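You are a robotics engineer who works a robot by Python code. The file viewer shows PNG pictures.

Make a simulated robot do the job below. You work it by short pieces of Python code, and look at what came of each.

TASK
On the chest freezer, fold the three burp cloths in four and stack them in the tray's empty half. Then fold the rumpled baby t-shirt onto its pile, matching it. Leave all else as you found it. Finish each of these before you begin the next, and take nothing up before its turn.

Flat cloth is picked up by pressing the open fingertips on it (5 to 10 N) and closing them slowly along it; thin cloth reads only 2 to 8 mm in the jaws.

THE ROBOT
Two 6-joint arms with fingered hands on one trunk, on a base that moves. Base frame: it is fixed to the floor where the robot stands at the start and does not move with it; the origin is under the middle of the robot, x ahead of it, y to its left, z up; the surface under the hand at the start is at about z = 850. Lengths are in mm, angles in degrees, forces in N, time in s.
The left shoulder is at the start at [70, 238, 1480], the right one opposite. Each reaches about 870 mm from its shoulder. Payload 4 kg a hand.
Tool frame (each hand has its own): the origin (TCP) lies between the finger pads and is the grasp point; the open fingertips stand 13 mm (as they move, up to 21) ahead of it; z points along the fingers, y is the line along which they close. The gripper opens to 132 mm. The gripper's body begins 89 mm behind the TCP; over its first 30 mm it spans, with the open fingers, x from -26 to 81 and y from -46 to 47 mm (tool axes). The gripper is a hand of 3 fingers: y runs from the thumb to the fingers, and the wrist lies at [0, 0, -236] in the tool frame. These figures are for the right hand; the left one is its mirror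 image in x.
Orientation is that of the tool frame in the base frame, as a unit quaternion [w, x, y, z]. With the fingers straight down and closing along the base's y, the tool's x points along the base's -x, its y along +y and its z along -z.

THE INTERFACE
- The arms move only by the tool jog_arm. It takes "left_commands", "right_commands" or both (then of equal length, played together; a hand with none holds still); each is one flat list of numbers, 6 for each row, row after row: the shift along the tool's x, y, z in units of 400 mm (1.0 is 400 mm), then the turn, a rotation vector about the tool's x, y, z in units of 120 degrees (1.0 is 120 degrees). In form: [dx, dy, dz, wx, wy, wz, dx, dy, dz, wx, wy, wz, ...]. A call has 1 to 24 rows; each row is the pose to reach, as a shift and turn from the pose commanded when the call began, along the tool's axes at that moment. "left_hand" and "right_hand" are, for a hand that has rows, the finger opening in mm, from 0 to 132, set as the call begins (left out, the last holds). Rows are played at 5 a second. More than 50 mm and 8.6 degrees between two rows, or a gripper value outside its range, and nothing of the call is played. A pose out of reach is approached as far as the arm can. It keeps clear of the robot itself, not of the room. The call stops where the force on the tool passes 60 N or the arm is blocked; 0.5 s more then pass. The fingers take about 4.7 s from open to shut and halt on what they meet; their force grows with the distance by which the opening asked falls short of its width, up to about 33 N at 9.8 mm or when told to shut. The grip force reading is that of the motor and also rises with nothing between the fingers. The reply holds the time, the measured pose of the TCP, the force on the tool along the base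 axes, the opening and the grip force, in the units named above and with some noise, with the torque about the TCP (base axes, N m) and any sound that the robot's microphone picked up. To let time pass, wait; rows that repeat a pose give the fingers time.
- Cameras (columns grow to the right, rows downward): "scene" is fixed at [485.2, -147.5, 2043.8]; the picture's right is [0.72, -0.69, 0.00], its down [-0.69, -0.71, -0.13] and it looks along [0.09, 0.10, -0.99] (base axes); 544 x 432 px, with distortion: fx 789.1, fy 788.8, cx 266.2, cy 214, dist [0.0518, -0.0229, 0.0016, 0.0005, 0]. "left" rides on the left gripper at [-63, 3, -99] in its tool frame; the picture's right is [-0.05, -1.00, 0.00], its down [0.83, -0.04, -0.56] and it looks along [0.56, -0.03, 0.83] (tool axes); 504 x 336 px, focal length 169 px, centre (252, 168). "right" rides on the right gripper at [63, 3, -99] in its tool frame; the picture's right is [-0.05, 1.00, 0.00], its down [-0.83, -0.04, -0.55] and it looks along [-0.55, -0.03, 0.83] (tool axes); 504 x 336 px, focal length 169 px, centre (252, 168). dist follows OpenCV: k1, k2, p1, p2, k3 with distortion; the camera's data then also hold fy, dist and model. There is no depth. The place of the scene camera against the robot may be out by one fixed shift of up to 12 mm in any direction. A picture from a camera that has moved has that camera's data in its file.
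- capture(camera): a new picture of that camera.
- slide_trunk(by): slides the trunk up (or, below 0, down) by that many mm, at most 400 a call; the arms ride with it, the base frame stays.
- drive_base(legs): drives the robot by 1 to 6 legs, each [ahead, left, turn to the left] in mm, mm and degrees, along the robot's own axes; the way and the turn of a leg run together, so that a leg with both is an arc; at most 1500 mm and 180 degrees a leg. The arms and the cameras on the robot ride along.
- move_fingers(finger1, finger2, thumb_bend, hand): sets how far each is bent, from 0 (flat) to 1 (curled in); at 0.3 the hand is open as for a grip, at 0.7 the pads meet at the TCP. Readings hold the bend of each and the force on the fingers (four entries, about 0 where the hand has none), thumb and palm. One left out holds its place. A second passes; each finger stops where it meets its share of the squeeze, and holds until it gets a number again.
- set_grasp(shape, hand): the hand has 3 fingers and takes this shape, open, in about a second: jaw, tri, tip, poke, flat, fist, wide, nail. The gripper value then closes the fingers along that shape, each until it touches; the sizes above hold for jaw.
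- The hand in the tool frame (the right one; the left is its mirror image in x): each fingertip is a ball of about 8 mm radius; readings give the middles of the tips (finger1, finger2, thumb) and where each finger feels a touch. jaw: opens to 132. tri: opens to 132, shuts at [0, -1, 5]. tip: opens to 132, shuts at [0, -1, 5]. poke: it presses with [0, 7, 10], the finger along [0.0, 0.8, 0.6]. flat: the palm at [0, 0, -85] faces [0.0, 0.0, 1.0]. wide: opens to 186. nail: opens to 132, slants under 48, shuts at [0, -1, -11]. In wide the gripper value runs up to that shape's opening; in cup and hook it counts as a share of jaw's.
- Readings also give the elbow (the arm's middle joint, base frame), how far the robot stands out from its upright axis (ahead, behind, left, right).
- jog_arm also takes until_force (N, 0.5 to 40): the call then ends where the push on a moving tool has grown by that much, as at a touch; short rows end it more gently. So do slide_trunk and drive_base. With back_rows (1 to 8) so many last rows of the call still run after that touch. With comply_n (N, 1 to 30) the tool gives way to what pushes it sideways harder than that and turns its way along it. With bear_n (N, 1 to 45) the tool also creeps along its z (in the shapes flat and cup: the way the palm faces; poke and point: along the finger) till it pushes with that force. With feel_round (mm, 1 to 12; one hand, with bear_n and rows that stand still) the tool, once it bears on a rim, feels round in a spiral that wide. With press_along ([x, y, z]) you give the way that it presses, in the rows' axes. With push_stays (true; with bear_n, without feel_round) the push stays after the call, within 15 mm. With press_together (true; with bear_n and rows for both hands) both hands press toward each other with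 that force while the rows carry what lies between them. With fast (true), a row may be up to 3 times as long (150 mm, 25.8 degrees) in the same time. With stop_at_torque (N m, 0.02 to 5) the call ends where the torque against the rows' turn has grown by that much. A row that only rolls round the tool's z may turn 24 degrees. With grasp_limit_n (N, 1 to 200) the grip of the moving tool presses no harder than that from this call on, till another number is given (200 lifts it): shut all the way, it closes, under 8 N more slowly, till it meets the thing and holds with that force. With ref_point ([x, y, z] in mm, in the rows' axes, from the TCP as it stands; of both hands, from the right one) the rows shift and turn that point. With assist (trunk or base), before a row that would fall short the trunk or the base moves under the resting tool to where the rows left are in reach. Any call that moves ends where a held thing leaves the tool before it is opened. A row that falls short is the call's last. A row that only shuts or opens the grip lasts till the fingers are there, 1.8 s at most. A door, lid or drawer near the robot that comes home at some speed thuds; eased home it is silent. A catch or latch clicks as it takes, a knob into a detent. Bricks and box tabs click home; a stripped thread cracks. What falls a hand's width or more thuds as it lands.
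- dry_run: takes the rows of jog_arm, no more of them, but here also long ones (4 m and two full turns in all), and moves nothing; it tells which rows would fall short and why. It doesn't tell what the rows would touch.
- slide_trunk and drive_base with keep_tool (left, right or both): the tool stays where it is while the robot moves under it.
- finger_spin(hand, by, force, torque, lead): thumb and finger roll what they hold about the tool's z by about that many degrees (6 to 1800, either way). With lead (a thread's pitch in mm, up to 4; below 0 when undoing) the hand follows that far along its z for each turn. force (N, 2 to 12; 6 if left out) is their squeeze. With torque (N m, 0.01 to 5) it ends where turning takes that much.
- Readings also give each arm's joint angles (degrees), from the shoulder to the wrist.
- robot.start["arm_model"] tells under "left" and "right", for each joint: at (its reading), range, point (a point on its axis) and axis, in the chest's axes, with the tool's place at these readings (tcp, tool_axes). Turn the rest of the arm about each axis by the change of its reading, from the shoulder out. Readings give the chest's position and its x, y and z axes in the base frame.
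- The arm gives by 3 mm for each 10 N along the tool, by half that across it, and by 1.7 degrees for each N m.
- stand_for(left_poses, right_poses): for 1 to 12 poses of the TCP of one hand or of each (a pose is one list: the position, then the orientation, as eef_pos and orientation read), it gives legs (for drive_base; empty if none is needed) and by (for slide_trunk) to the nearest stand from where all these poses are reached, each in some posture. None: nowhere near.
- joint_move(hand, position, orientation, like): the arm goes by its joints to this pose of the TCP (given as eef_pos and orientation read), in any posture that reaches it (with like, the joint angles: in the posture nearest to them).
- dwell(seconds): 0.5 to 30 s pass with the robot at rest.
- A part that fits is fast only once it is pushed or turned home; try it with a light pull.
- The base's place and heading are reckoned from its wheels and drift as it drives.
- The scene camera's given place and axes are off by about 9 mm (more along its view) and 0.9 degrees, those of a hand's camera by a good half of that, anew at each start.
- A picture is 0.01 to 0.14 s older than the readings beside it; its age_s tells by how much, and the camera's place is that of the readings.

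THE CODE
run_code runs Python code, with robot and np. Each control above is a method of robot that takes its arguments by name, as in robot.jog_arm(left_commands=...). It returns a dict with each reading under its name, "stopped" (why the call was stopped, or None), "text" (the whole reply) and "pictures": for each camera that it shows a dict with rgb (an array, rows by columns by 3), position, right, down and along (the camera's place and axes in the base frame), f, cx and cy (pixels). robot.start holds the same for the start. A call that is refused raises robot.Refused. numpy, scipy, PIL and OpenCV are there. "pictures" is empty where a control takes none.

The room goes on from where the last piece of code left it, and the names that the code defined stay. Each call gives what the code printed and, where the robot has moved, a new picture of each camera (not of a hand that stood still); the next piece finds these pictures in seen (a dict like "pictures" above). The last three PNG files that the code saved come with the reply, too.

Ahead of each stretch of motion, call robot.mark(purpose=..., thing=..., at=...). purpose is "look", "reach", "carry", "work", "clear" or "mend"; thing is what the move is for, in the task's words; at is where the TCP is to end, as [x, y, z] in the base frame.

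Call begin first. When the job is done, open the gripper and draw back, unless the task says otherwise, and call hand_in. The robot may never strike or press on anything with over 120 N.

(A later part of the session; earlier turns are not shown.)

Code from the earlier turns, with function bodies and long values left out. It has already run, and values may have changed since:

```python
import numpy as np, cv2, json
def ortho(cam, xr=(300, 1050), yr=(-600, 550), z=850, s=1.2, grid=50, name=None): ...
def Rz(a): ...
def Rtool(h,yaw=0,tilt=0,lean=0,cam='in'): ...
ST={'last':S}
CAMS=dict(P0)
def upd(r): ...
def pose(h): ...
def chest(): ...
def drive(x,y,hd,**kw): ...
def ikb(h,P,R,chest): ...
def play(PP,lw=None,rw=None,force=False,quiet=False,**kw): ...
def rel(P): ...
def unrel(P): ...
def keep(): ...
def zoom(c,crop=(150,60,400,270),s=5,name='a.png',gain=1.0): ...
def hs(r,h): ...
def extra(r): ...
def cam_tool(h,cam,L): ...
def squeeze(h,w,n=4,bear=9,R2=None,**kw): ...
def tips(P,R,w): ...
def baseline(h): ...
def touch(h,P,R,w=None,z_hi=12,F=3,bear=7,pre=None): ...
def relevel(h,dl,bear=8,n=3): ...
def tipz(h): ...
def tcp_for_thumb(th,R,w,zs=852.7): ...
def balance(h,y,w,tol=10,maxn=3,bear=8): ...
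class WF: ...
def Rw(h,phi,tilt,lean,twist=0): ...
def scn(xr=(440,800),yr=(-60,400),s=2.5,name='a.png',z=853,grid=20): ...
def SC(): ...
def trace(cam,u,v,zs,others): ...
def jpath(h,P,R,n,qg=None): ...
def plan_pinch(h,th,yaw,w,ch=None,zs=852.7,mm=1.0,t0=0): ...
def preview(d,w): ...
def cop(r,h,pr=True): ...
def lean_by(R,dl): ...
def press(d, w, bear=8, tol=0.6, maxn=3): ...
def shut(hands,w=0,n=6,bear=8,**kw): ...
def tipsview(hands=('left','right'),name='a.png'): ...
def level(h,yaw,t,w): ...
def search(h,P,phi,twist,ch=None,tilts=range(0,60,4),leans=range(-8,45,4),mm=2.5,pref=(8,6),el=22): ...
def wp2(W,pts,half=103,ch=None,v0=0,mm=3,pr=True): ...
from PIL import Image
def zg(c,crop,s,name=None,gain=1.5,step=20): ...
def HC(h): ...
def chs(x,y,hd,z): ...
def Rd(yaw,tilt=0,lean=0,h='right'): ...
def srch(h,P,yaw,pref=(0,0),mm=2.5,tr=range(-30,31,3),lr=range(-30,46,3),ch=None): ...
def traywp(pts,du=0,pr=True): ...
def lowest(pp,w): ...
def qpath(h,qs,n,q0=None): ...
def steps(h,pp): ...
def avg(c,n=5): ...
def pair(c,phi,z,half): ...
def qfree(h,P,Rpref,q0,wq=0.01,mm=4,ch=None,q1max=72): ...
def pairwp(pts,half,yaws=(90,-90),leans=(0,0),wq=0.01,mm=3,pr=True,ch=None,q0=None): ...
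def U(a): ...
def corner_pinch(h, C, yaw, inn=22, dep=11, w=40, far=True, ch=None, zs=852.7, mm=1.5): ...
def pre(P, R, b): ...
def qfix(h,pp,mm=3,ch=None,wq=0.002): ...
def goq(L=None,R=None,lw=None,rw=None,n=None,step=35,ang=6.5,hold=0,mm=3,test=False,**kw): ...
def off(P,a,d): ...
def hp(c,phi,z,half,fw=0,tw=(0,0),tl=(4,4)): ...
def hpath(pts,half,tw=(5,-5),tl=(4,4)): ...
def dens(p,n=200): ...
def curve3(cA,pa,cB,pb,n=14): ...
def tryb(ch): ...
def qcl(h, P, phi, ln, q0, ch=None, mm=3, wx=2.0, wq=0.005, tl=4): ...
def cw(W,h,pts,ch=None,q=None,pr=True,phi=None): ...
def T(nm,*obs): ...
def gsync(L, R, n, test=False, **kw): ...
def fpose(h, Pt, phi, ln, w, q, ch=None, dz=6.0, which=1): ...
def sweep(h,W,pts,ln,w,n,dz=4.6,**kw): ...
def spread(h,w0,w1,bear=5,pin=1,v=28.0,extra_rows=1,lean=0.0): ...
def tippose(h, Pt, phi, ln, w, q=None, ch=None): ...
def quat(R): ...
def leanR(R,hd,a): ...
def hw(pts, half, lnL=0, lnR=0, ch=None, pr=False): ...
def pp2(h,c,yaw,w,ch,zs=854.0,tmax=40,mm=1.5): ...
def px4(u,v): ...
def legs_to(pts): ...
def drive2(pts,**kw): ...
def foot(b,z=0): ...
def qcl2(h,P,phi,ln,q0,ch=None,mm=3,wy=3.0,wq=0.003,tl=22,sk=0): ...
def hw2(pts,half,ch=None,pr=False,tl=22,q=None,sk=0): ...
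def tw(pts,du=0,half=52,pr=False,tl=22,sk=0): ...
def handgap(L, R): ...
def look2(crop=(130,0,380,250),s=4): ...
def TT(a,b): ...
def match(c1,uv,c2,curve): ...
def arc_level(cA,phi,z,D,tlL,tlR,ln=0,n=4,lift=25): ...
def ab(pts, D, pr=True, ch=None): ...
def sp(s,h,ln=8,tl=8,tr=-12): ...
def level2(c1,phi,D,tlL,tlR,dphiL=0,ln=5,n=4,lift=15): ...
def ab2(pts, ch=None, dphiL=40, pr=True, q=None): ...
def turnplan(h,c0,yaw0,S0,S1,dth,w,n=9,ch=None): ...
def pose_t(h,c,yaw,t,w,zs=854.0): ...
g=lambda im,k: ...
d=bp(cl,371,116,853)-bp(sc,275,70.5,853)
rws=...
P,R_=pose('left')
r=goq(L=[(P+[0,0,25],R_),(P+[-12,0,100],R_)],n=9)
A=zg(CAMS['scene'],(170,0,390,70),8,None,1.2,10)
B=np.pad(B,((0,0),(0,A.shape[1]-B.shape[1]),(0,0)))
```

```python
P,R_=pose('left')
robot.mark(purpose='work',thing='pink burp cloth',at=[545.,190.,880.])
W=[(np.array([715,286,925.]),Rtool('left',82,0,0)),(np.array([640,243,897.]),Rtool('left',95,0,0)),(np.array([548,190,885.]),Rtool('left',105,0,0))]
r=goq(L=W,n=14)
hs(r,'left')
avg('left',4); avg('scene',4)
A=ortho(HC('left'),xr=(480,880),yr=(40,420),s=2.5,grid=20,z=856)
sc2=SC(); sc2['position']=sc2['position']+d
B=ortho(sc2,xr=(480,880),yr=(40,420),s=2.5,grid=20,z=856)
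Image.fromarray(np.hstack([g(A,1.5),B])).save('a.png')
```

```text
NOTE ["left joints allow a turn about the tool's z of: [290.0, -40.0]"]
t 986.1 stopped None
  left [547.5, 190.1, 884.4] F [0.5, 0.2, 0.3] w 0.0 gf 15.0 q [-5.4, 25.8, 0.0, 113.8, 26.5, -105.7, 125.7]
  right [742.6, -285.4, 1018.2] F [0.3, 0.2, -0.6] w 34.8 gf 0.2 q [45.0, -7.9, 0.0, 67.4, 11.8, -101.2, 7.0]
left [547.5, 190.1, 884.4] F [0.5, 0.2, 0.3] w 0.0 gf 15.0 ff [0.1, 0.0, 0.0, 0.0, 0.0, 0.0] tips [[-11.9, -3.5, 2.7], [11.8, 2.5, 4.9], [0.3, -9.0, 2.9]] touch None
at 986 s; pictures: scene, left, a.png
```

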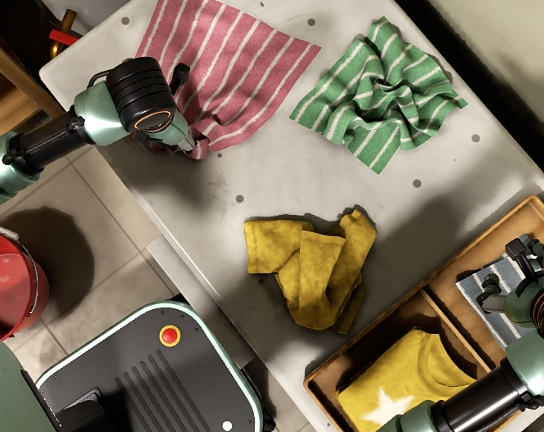

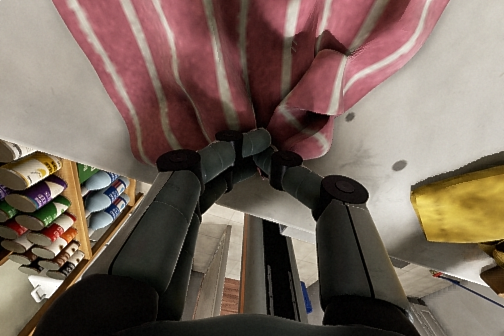

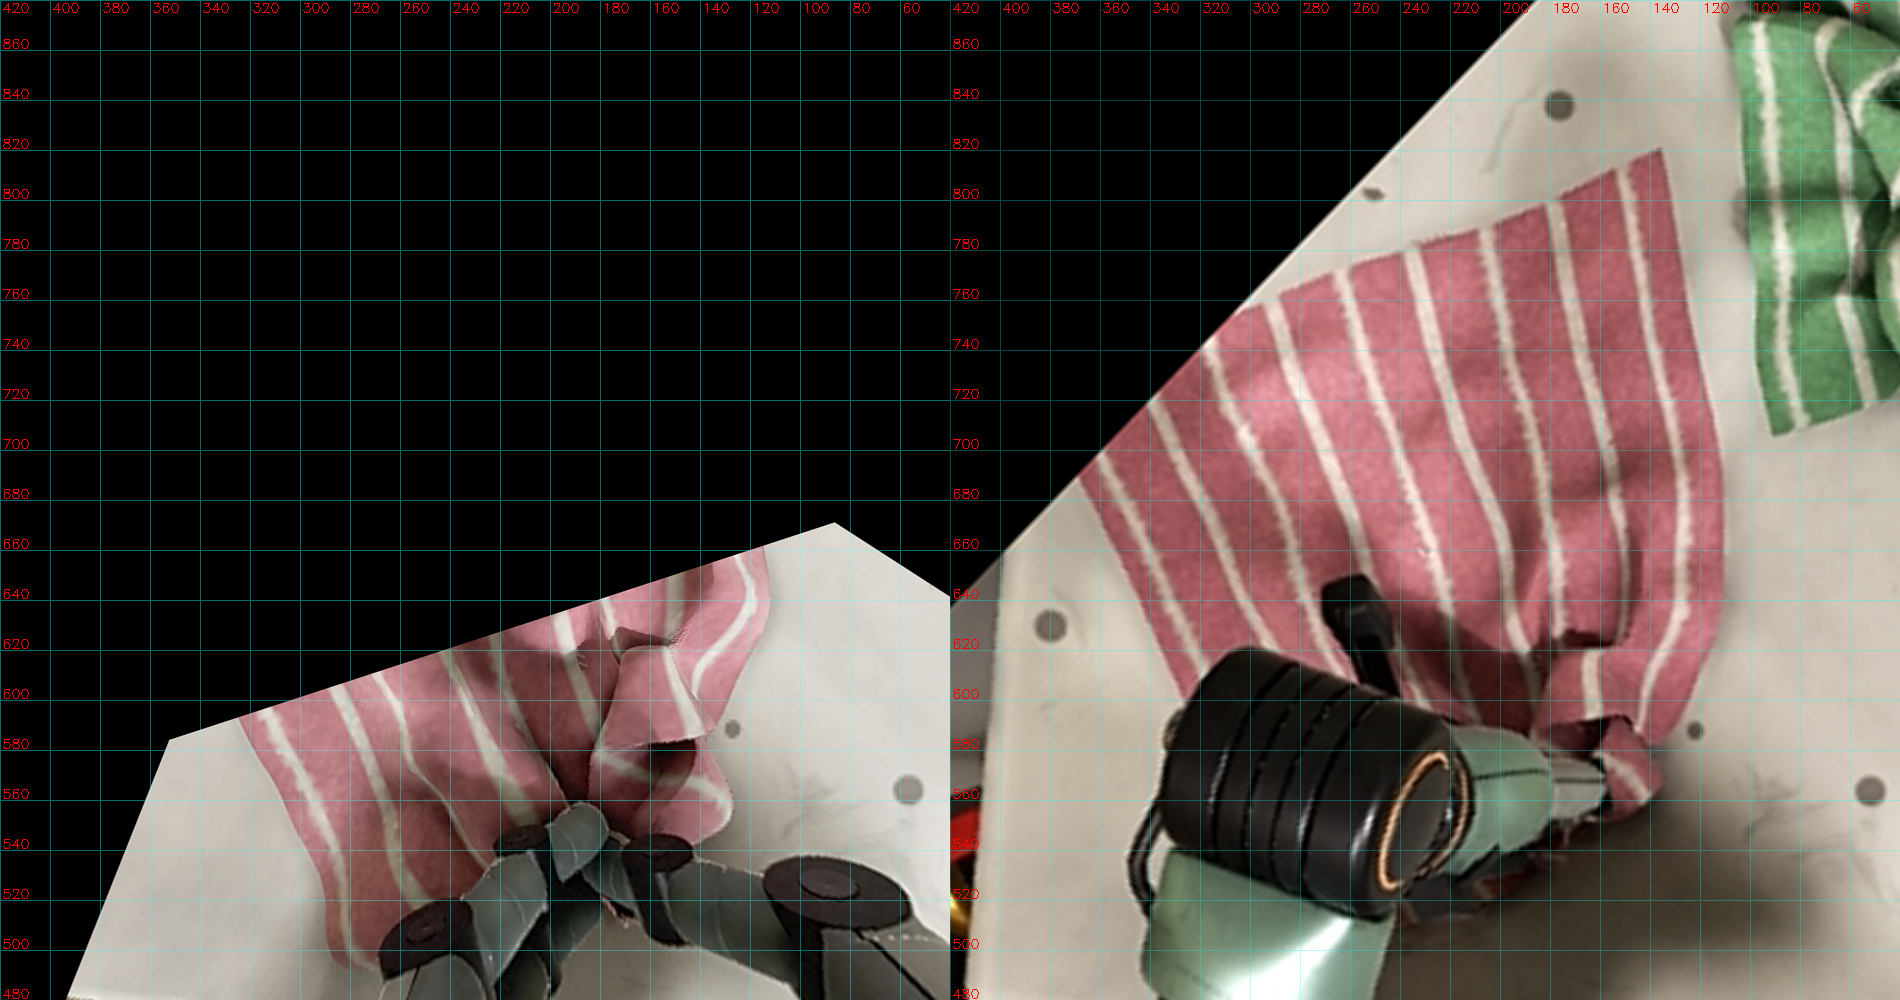

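```python
P,R_=pose('left')
robot.mark(purpose='clear',thing='pink burp cloth',at=[600.,330.,1000.])
r=goq(L=[(P+[-4,-2,-6],R_)],lw=44,n=6,quiet=True)
r=goq(L=[(P+[-4,0,40],R_),(np.array([590,340,1000.]),Rtool('left',25,12,0))],quiet=False)
avg('left',4); avg('scene',4)
A=ortho(HC('left'),xr=(460,860),yr=(40,420),s=2.5,grid=20,z=854)
sc2=SC(); sc2['position']=sc2['position']+d
B=ortho(sc2,xr=(460,860),yr=(40,420),s=2.5,grid=20,z=854)
Image.fromarray(np.hstack([g(A,1.5),B])).save('a.png')
```

```text
left dev max 6 end 6 (np.float64(22.1), np.float64(7.0))
NOTE ["left joints allow a turn about the tool's z of: [210.0, -130.0]"]
t 992.4 stopped None
  left [591.5, 339.8, 998.7] F [0.2, 0.0, 0.8] w 43.7 gf 0.1 q [-15.5, 84.9, 0.0, 100.8, 91.5, -73.5, 42.9]
  right [742.9, -284.9, 1018.2] F [0.1, 0.2, -0.4] w 34.8 gf 0.0 q [45.0, -7.9, 0.0, 67.5, 11.9, -101.2, 7.0]
at 992 s; pictures: scene, left, a.png
```

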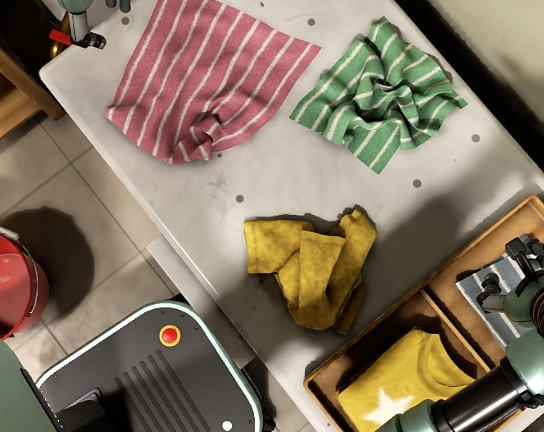

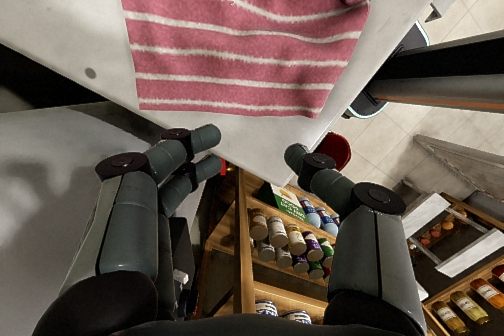

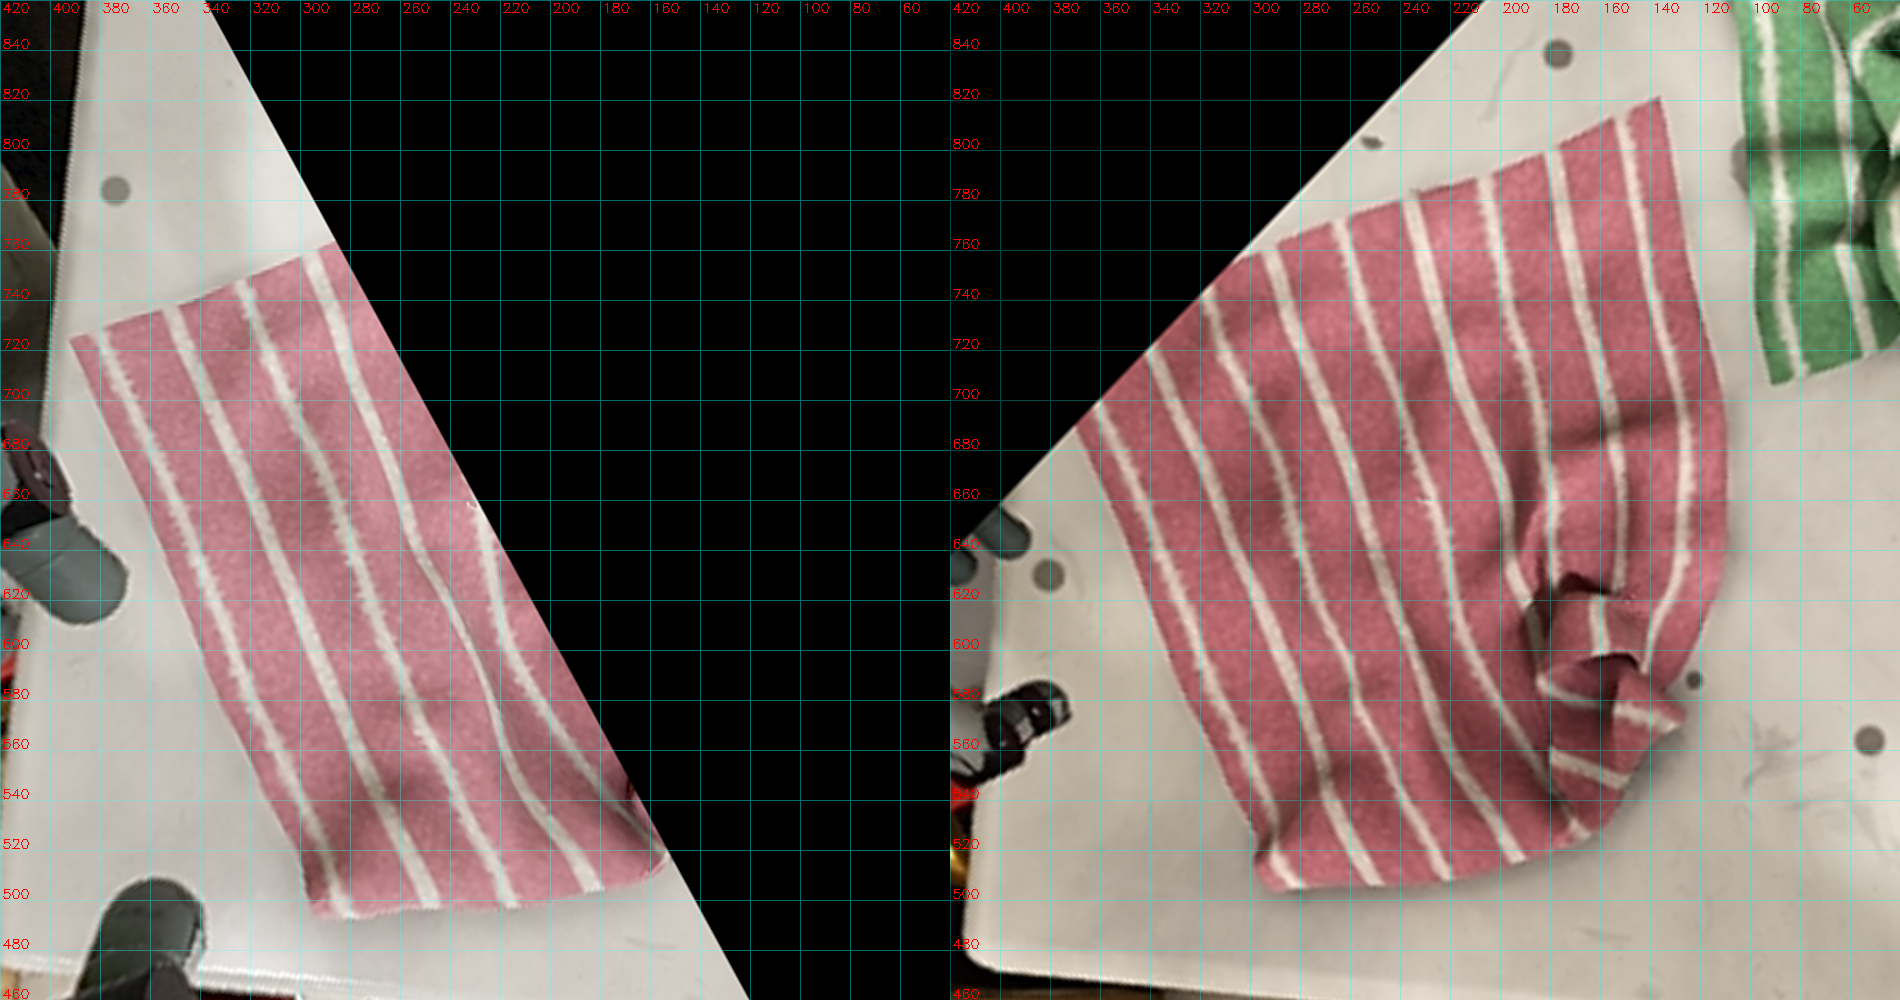

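```python
print(ST['last']['left_elbow'],ST['last']['chest position'])
for bx,by,hd in [(100,-50,24),(100,-50,27),(100,-70,27),(100,-70,30),(110,-40,22)]:
    for cz in (1350,):
        ch=chs(bx,by,hd,cz)
        a=pp2('left',(592,313),24,48,ch); b=pp2('right',(670,130),5,48,ch)
        print(bx,by,hd,cz,None if a is None else (a[2],ikb('left',a[0],a[1],ch)[1].round()),None if b is None else (b[2],ikb('right',b[0],b[1],ch)[1].round()))
```

```text
[298.0, 459.0, 1316.0] [115.2, -72.4, 1350.7]
100 -50 24 1350 (0, array([ 37., -12.,   0.,  55.,  -9., -93.,   7.])) (28, array([ 24.,  -9.,   0.,  72.,  16., -82.,  20.]))
100 -50 27 1350 (6, array([ 38., -12.,   0.,  53.,  -4., -91.,   4.])) (18, array([ 26., -10.,   0.,  72.,   7., -88.,  25.]))
100 -70 27 1350 (0, array([ 42., -12.,   0.,  47.,  -9., -90.,   5.])) (24, array([ 25.,  -9.,   0.,  71.,  12., -84.,  24.]))
100 -70 30 1350 (4, array([ 44., -14.,   0.,  43.,  -6., -87.,   4.])) (10, array([ 30., -11.,   0.,  66.,  -1., -91.,  30.]))
110 -40 22 1350 (0, array([ 32., -11.,   0.,  63.,  -9., -96.,   7.])) (36, array([ 20.,  -7.,   0.,  75.,  26., -79.,  16.]))
at 992 s; pictures: none, as the robot has not moved
```

```python
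robot.mark(purpose='reach',thing='pink burp cloth',at=[631.,221.,866.])
r=drive(100,-60,25.5,keep_tool='left')
print(extra(r),r['left_elbow'])
avg('left',3); avg('right',3); avg('scene',3)
A=ortho(HC('left'),xr=(460,860),yr=(40,420),s=2.5,grid=20,z=854)
B=ortho(HC('right'),xr=(460,860),yr=(40,420),s=2.5,grid=20,z=854)
Image.fromarray(np.hstack([g(A,1.5),g(B,1.5)])).save('a.png')
```

```text
t 994.9 stopped None
  left [590.6, 338.8, 1000.0] F [0.5, -0.3, 0.3] w 43.7 gf 0.1 q [19.6, 40.9, 0.0, 94.3, 52.7, -112.9, 32.0]
  right [765.8, -174.0, 1018.2] F [0.4, 0.5, -0.6] w 34.8 gf 0.0 q [44.9, -7.9, 0.0, 67.7, 11.8, -101.3, 7.0]
[104.0, -70.2, -0.4] [112.3, -67.9, 1350.7]
['cut short: leg 1'] [292.0, 377.0, 1133.0]
at 995 s; pictures: scene, right, a.png
```

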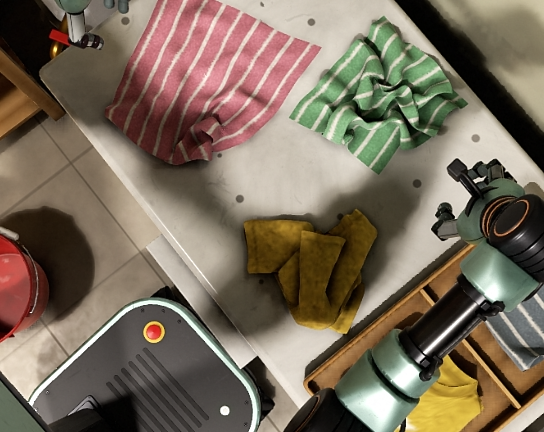

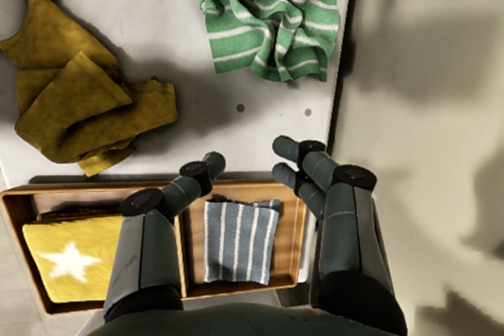

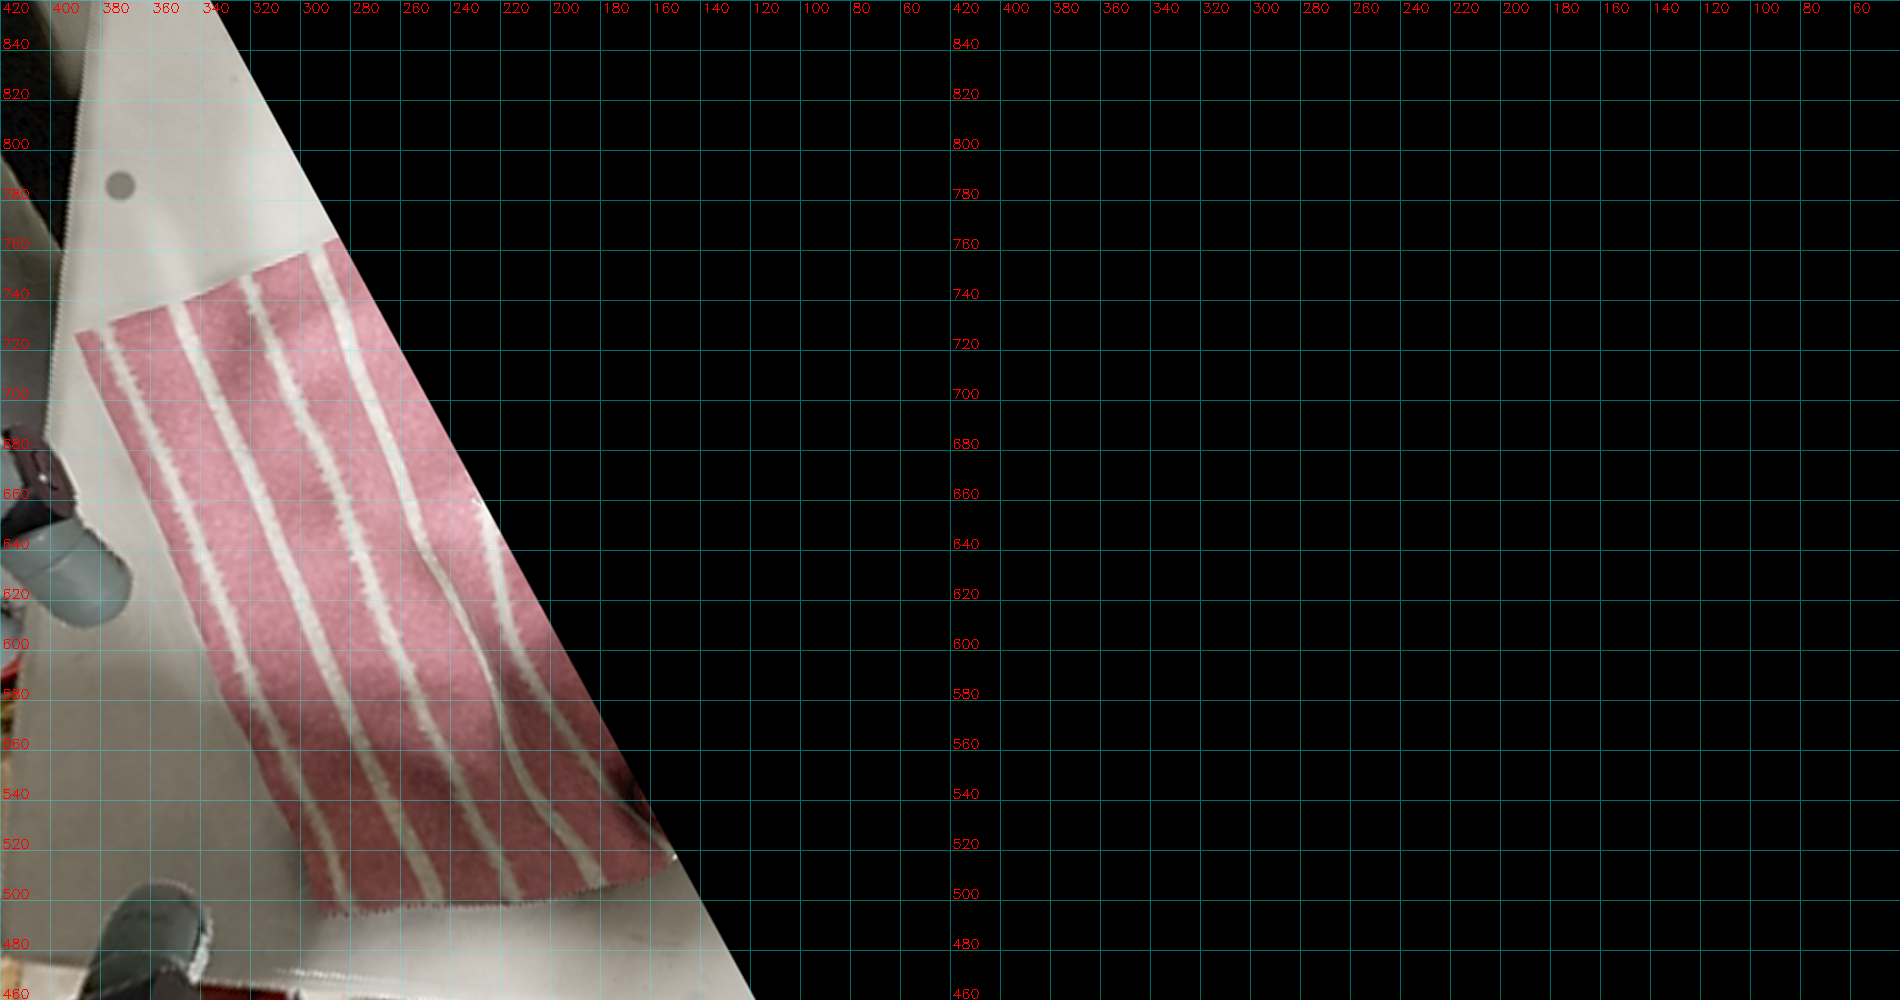

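```python
def relpose(P,R,b1):
    # pose now (current base) that becomes (P,R) after driving to b1
    b=ST['last']['robot x, y, heading']; Q=Rz(b[2]-b1[2])
    return np.r_[b[0],b[1],0]+Q@(np.array(P)-[b1[0],b1[1],0]),Q@R
b1=(100,-60,25.5); ch=chs(*b1,1350)
a=pp2('left',(592,313),24,50,ch); b=pp2('right',(670,130),8,50,ch); print(a[2],b[2])
L=relpose(a[0]+[0,0,75],a[1],b1); R=relpose(b[0]+[0,0,80],b[1],b1); print(L[0],R[0])
r=goq(L=[L],R=[R],lw=50,rw=50,quiet=True)
r=drive(*b1)
avg('left',4); avg('right',4); avg('scene',3)
A=ortho(HC('left'),xr=(460,860),yr=(40,420),s=2.5,grid=20,z=854)
B=ortho(HC('right'),xr=(460,860),yr=(40,420),s=2.5,grid=20,z=854)
Image.fromarray(np.hstack([g(A,1.5),g(B,1.5)])).save('a.png')
```

```text
0 24
[709.53914216  50.42758815 942.4498552 ] [ 698.97429619 -149.7660859   949.63481444]
left dev max 9 end 3 (np.float64(39.3), np.float64(5.8))
right dev max 2 end 2 (np.float64(12.2), np.float64(2.3))
t 1000.0 stopped None
  left [594.4, 311.9, 941.8] F [0.2, 0.1, 0.3] w 49.6 gf 0.0 q [40.6, -12.4, 0.0, 62.8, -7.8, -105.9, 4.9]
  right [671.2, 125.3, 949.6] F [0.1, 0.4, -0.5] w 50.0 gf 0.1 q [28.1, -9.9, 0.0, 81.6, 14.1, -98.7, 23.7]
[106.1, -55.8, 25.0] [108.2, -57.2, 1350.7]
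at 1000 s; pictures: scene, right, left, a.png
```

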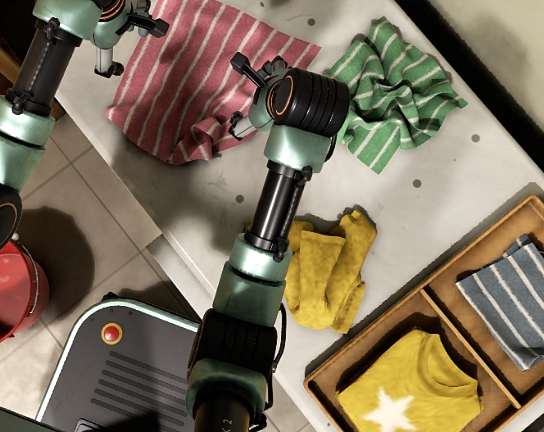

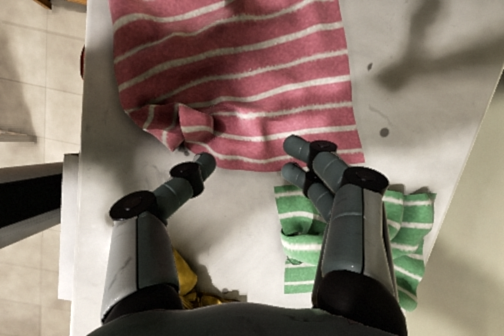

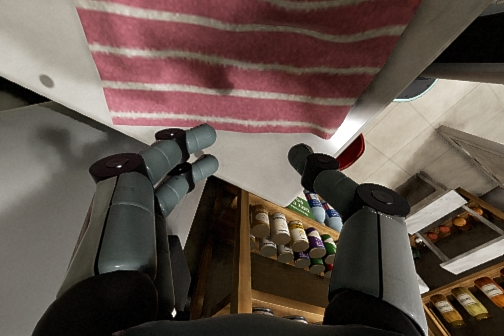

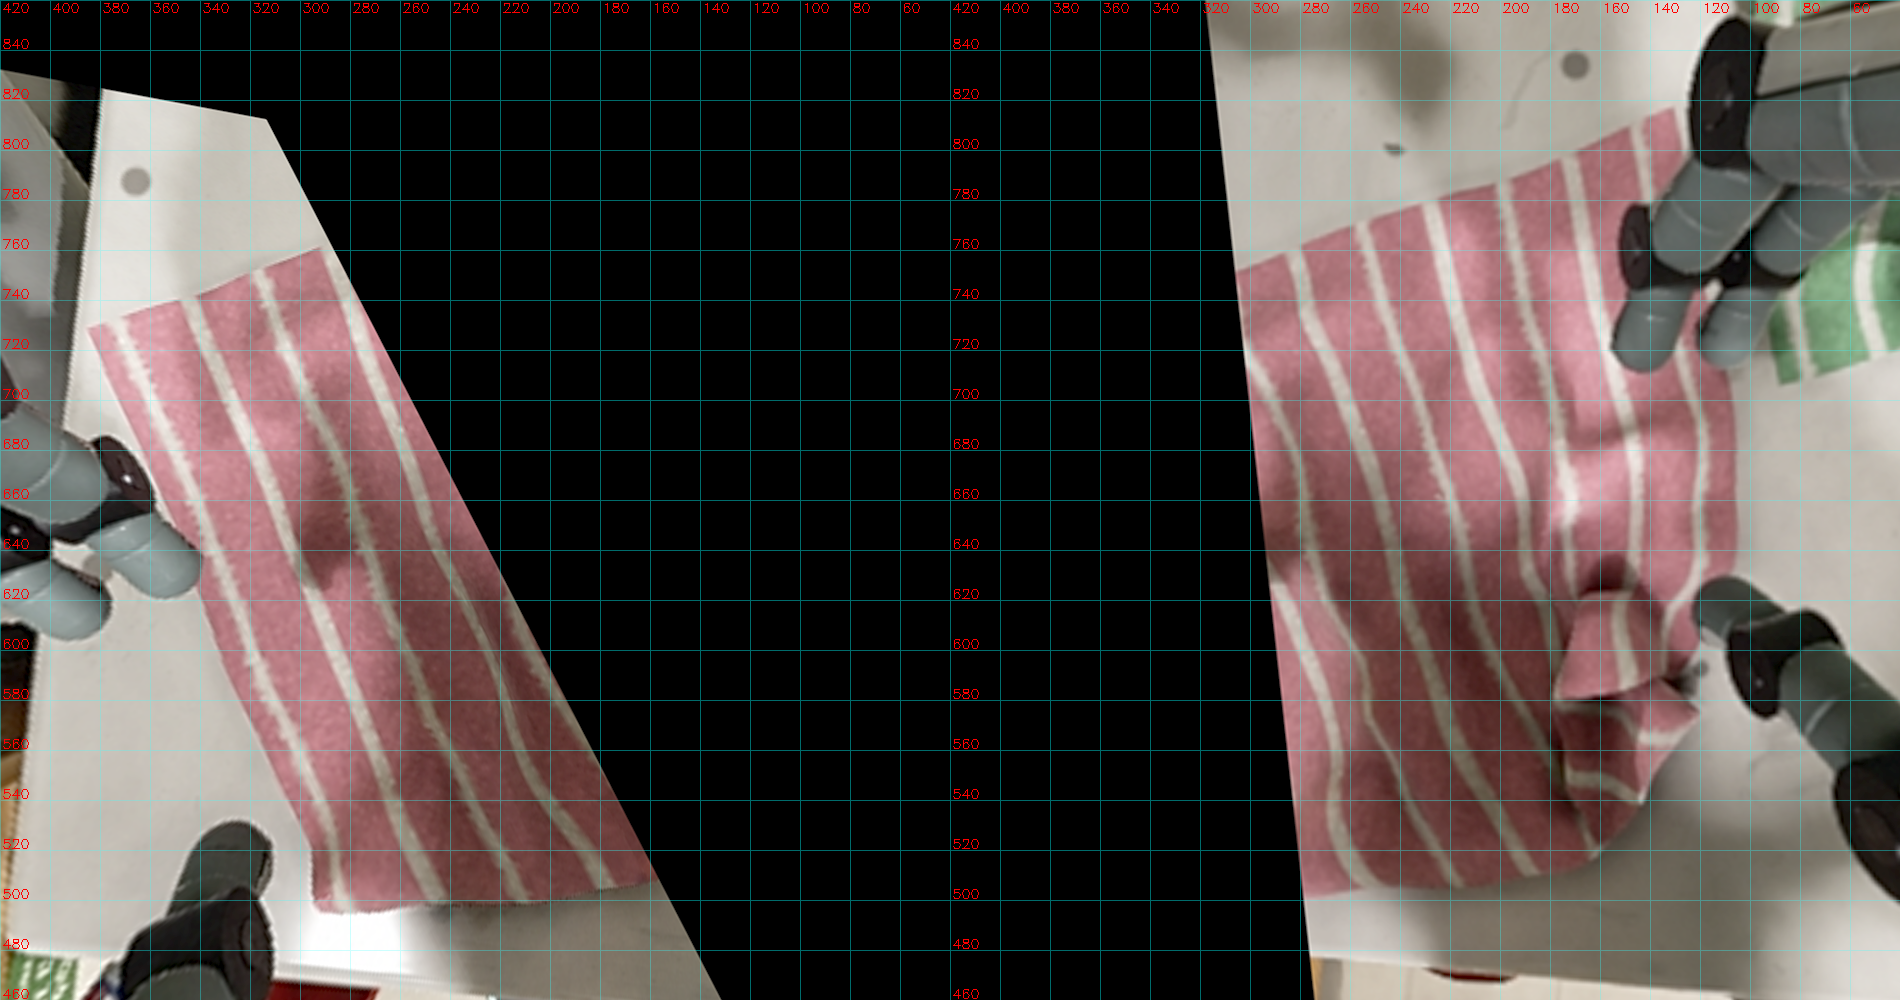

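```python
avg('left',8); avg('right',8); avg('scene',8)
A=zg(CAMS['left'],(280,0,430,150),6,None,1.8,10); B=zg(CAMS['right'],(100,20,250,170),6,None,1.6,10)
C=zg(CAMS['scene'],(95,90,245,175),12,None,1.3,10)
Image.fromarray(np.vstack([np.hstack([A,B]),C])).save('a.png')
```

```text
at 1000 s; pictures: a.png
```

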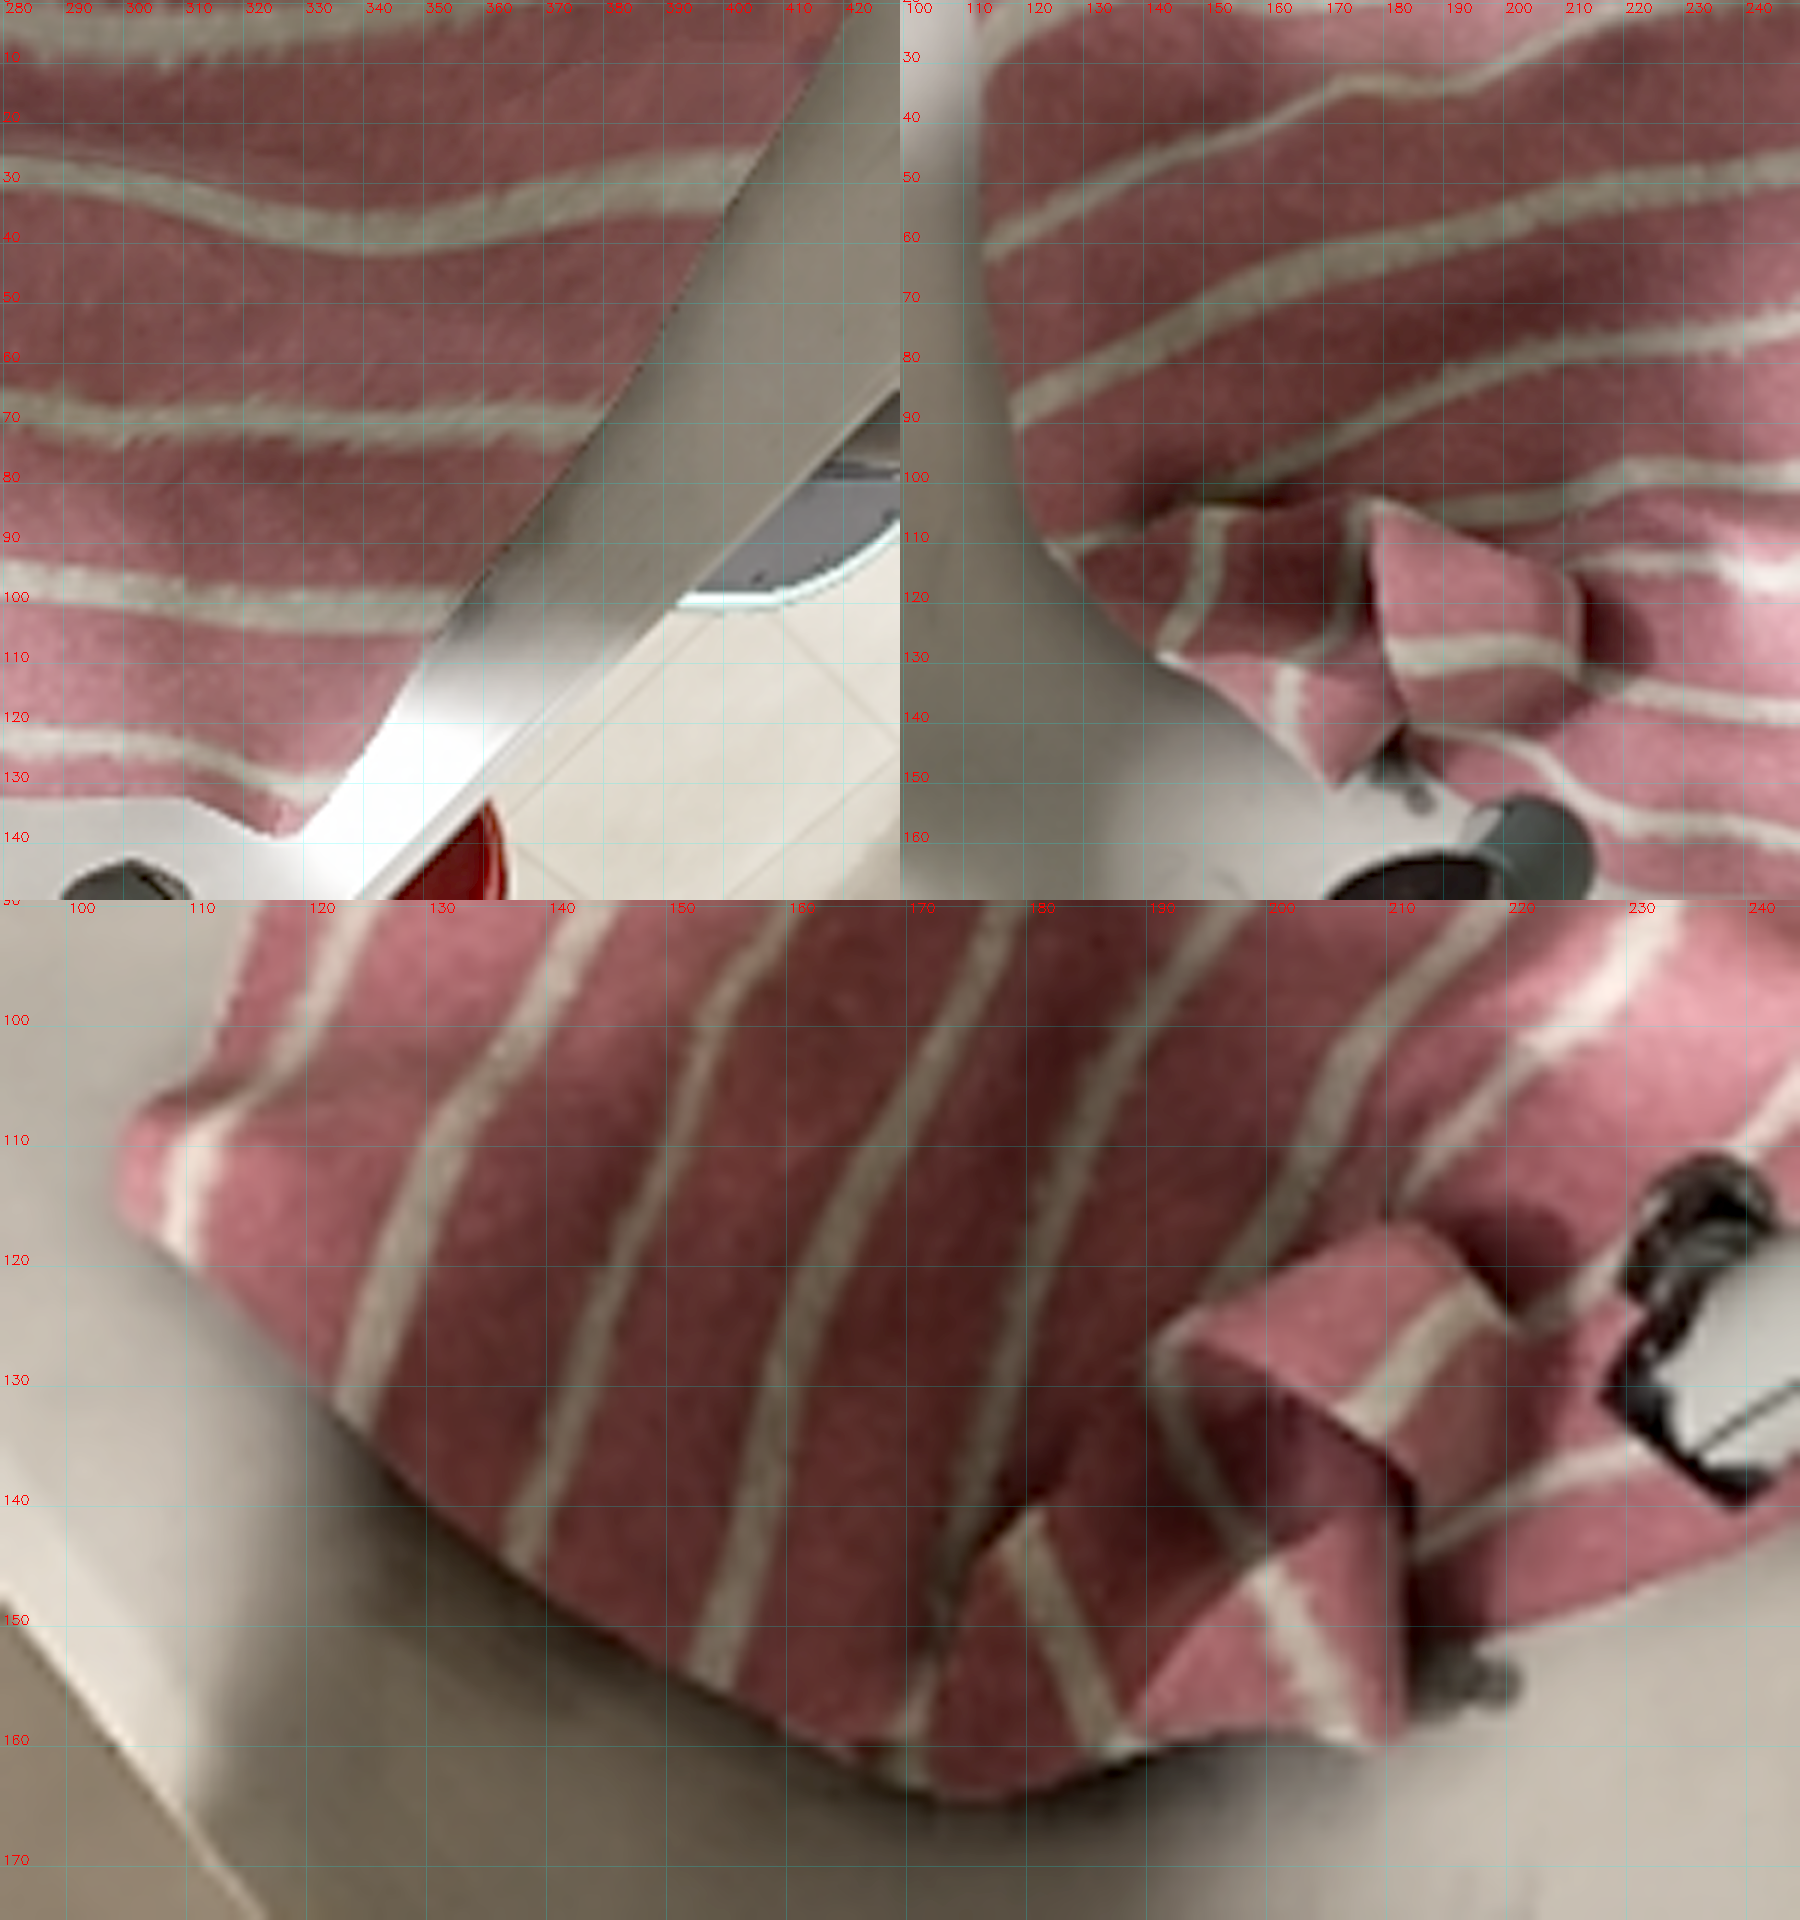

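```python
a=pp2('left',(596,306),23.4,50,chest()); b=pp2('right',(667,127),5,50,chest()); print(a[2],b[2])
r=goq(L=[(a[0]+[0,0,16],a[1])],R=[(b[0]+[0,0,16],b[1])],n=5,quiet=True)
ys=press({'left':a[:2],'right':b[:2]},50,bear=8)
look2((130,40,380,240),4)
```

```text
0 28
left dev max 1 end 1 (np.float64(14.5), np.float64(0.6))
right dev max 2 end 2 (np.float64(15.8), np.float64(1.4))
   left cop 19.2 Fz -8.7 z 864.9 lean 0.2 w 49.8 ff [0.0, 0.0, 0.0, 0.1, 0.0, 0.0]
   right cop -4.4 Fz -9.9 z 868.3 lean 4.1 w 49.6 ff [0.1, 6.3, 0.0, 0.0, 3.6, 0.0]
at 1004 s; pictures: scene, right, left, a.png
```

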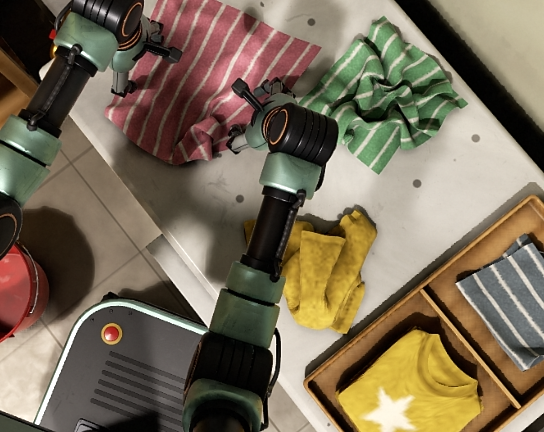

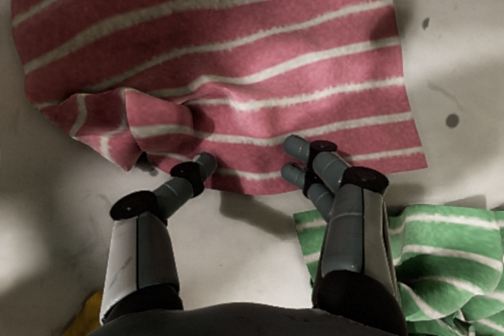

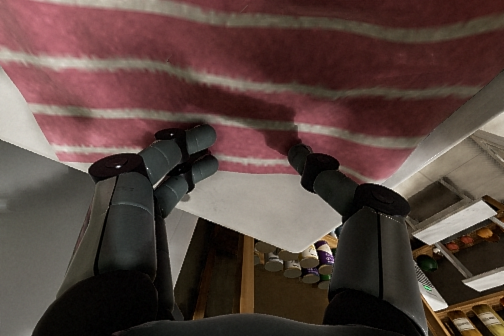

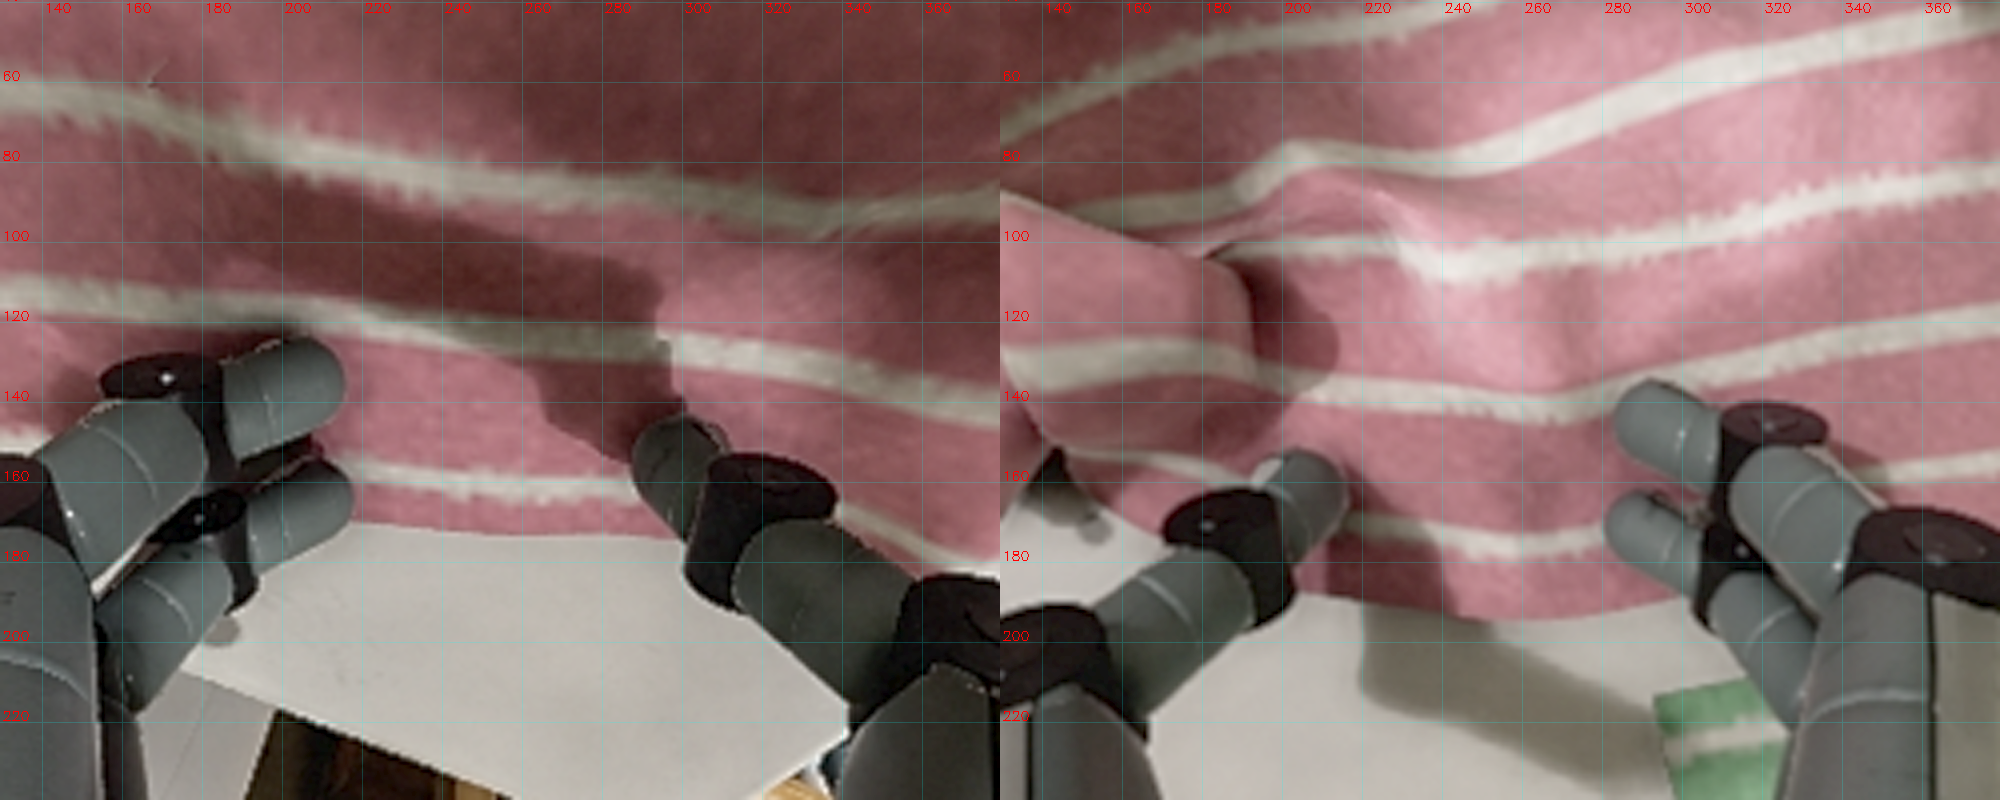

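```python
robot.mark(purpose='work',thing='pink burp cloth',at=[631.,216.,866.])
PL,RL=pose('left'); PR,RR=pose('right')
r=play({'left':[(PL,lean_by(RL,0.5))]*7,'right':[(PR,RR)]*7},lw=18,rw=18,force=True,quiet=True,bear_n=8,grasp_limit_n=15)
for h in('left','right'): cop(r,h)
look2((130,40,380,240),4)
```

```text
left cop 2.5 Fz -8.6 z 862.8 lean 0.5 w 11.8 ff [0.0, 0.0, 0.0, 0.0, 0.0, 0.1]
   right cop -2.4 Fz -5.4 z 867.6 lean 4.5 w 16.5 ff [0.0, 5.5, 0.0, 0.0, 0.0, 0.0]
at 1006 s; pictures: scene, right, left, a.png
```

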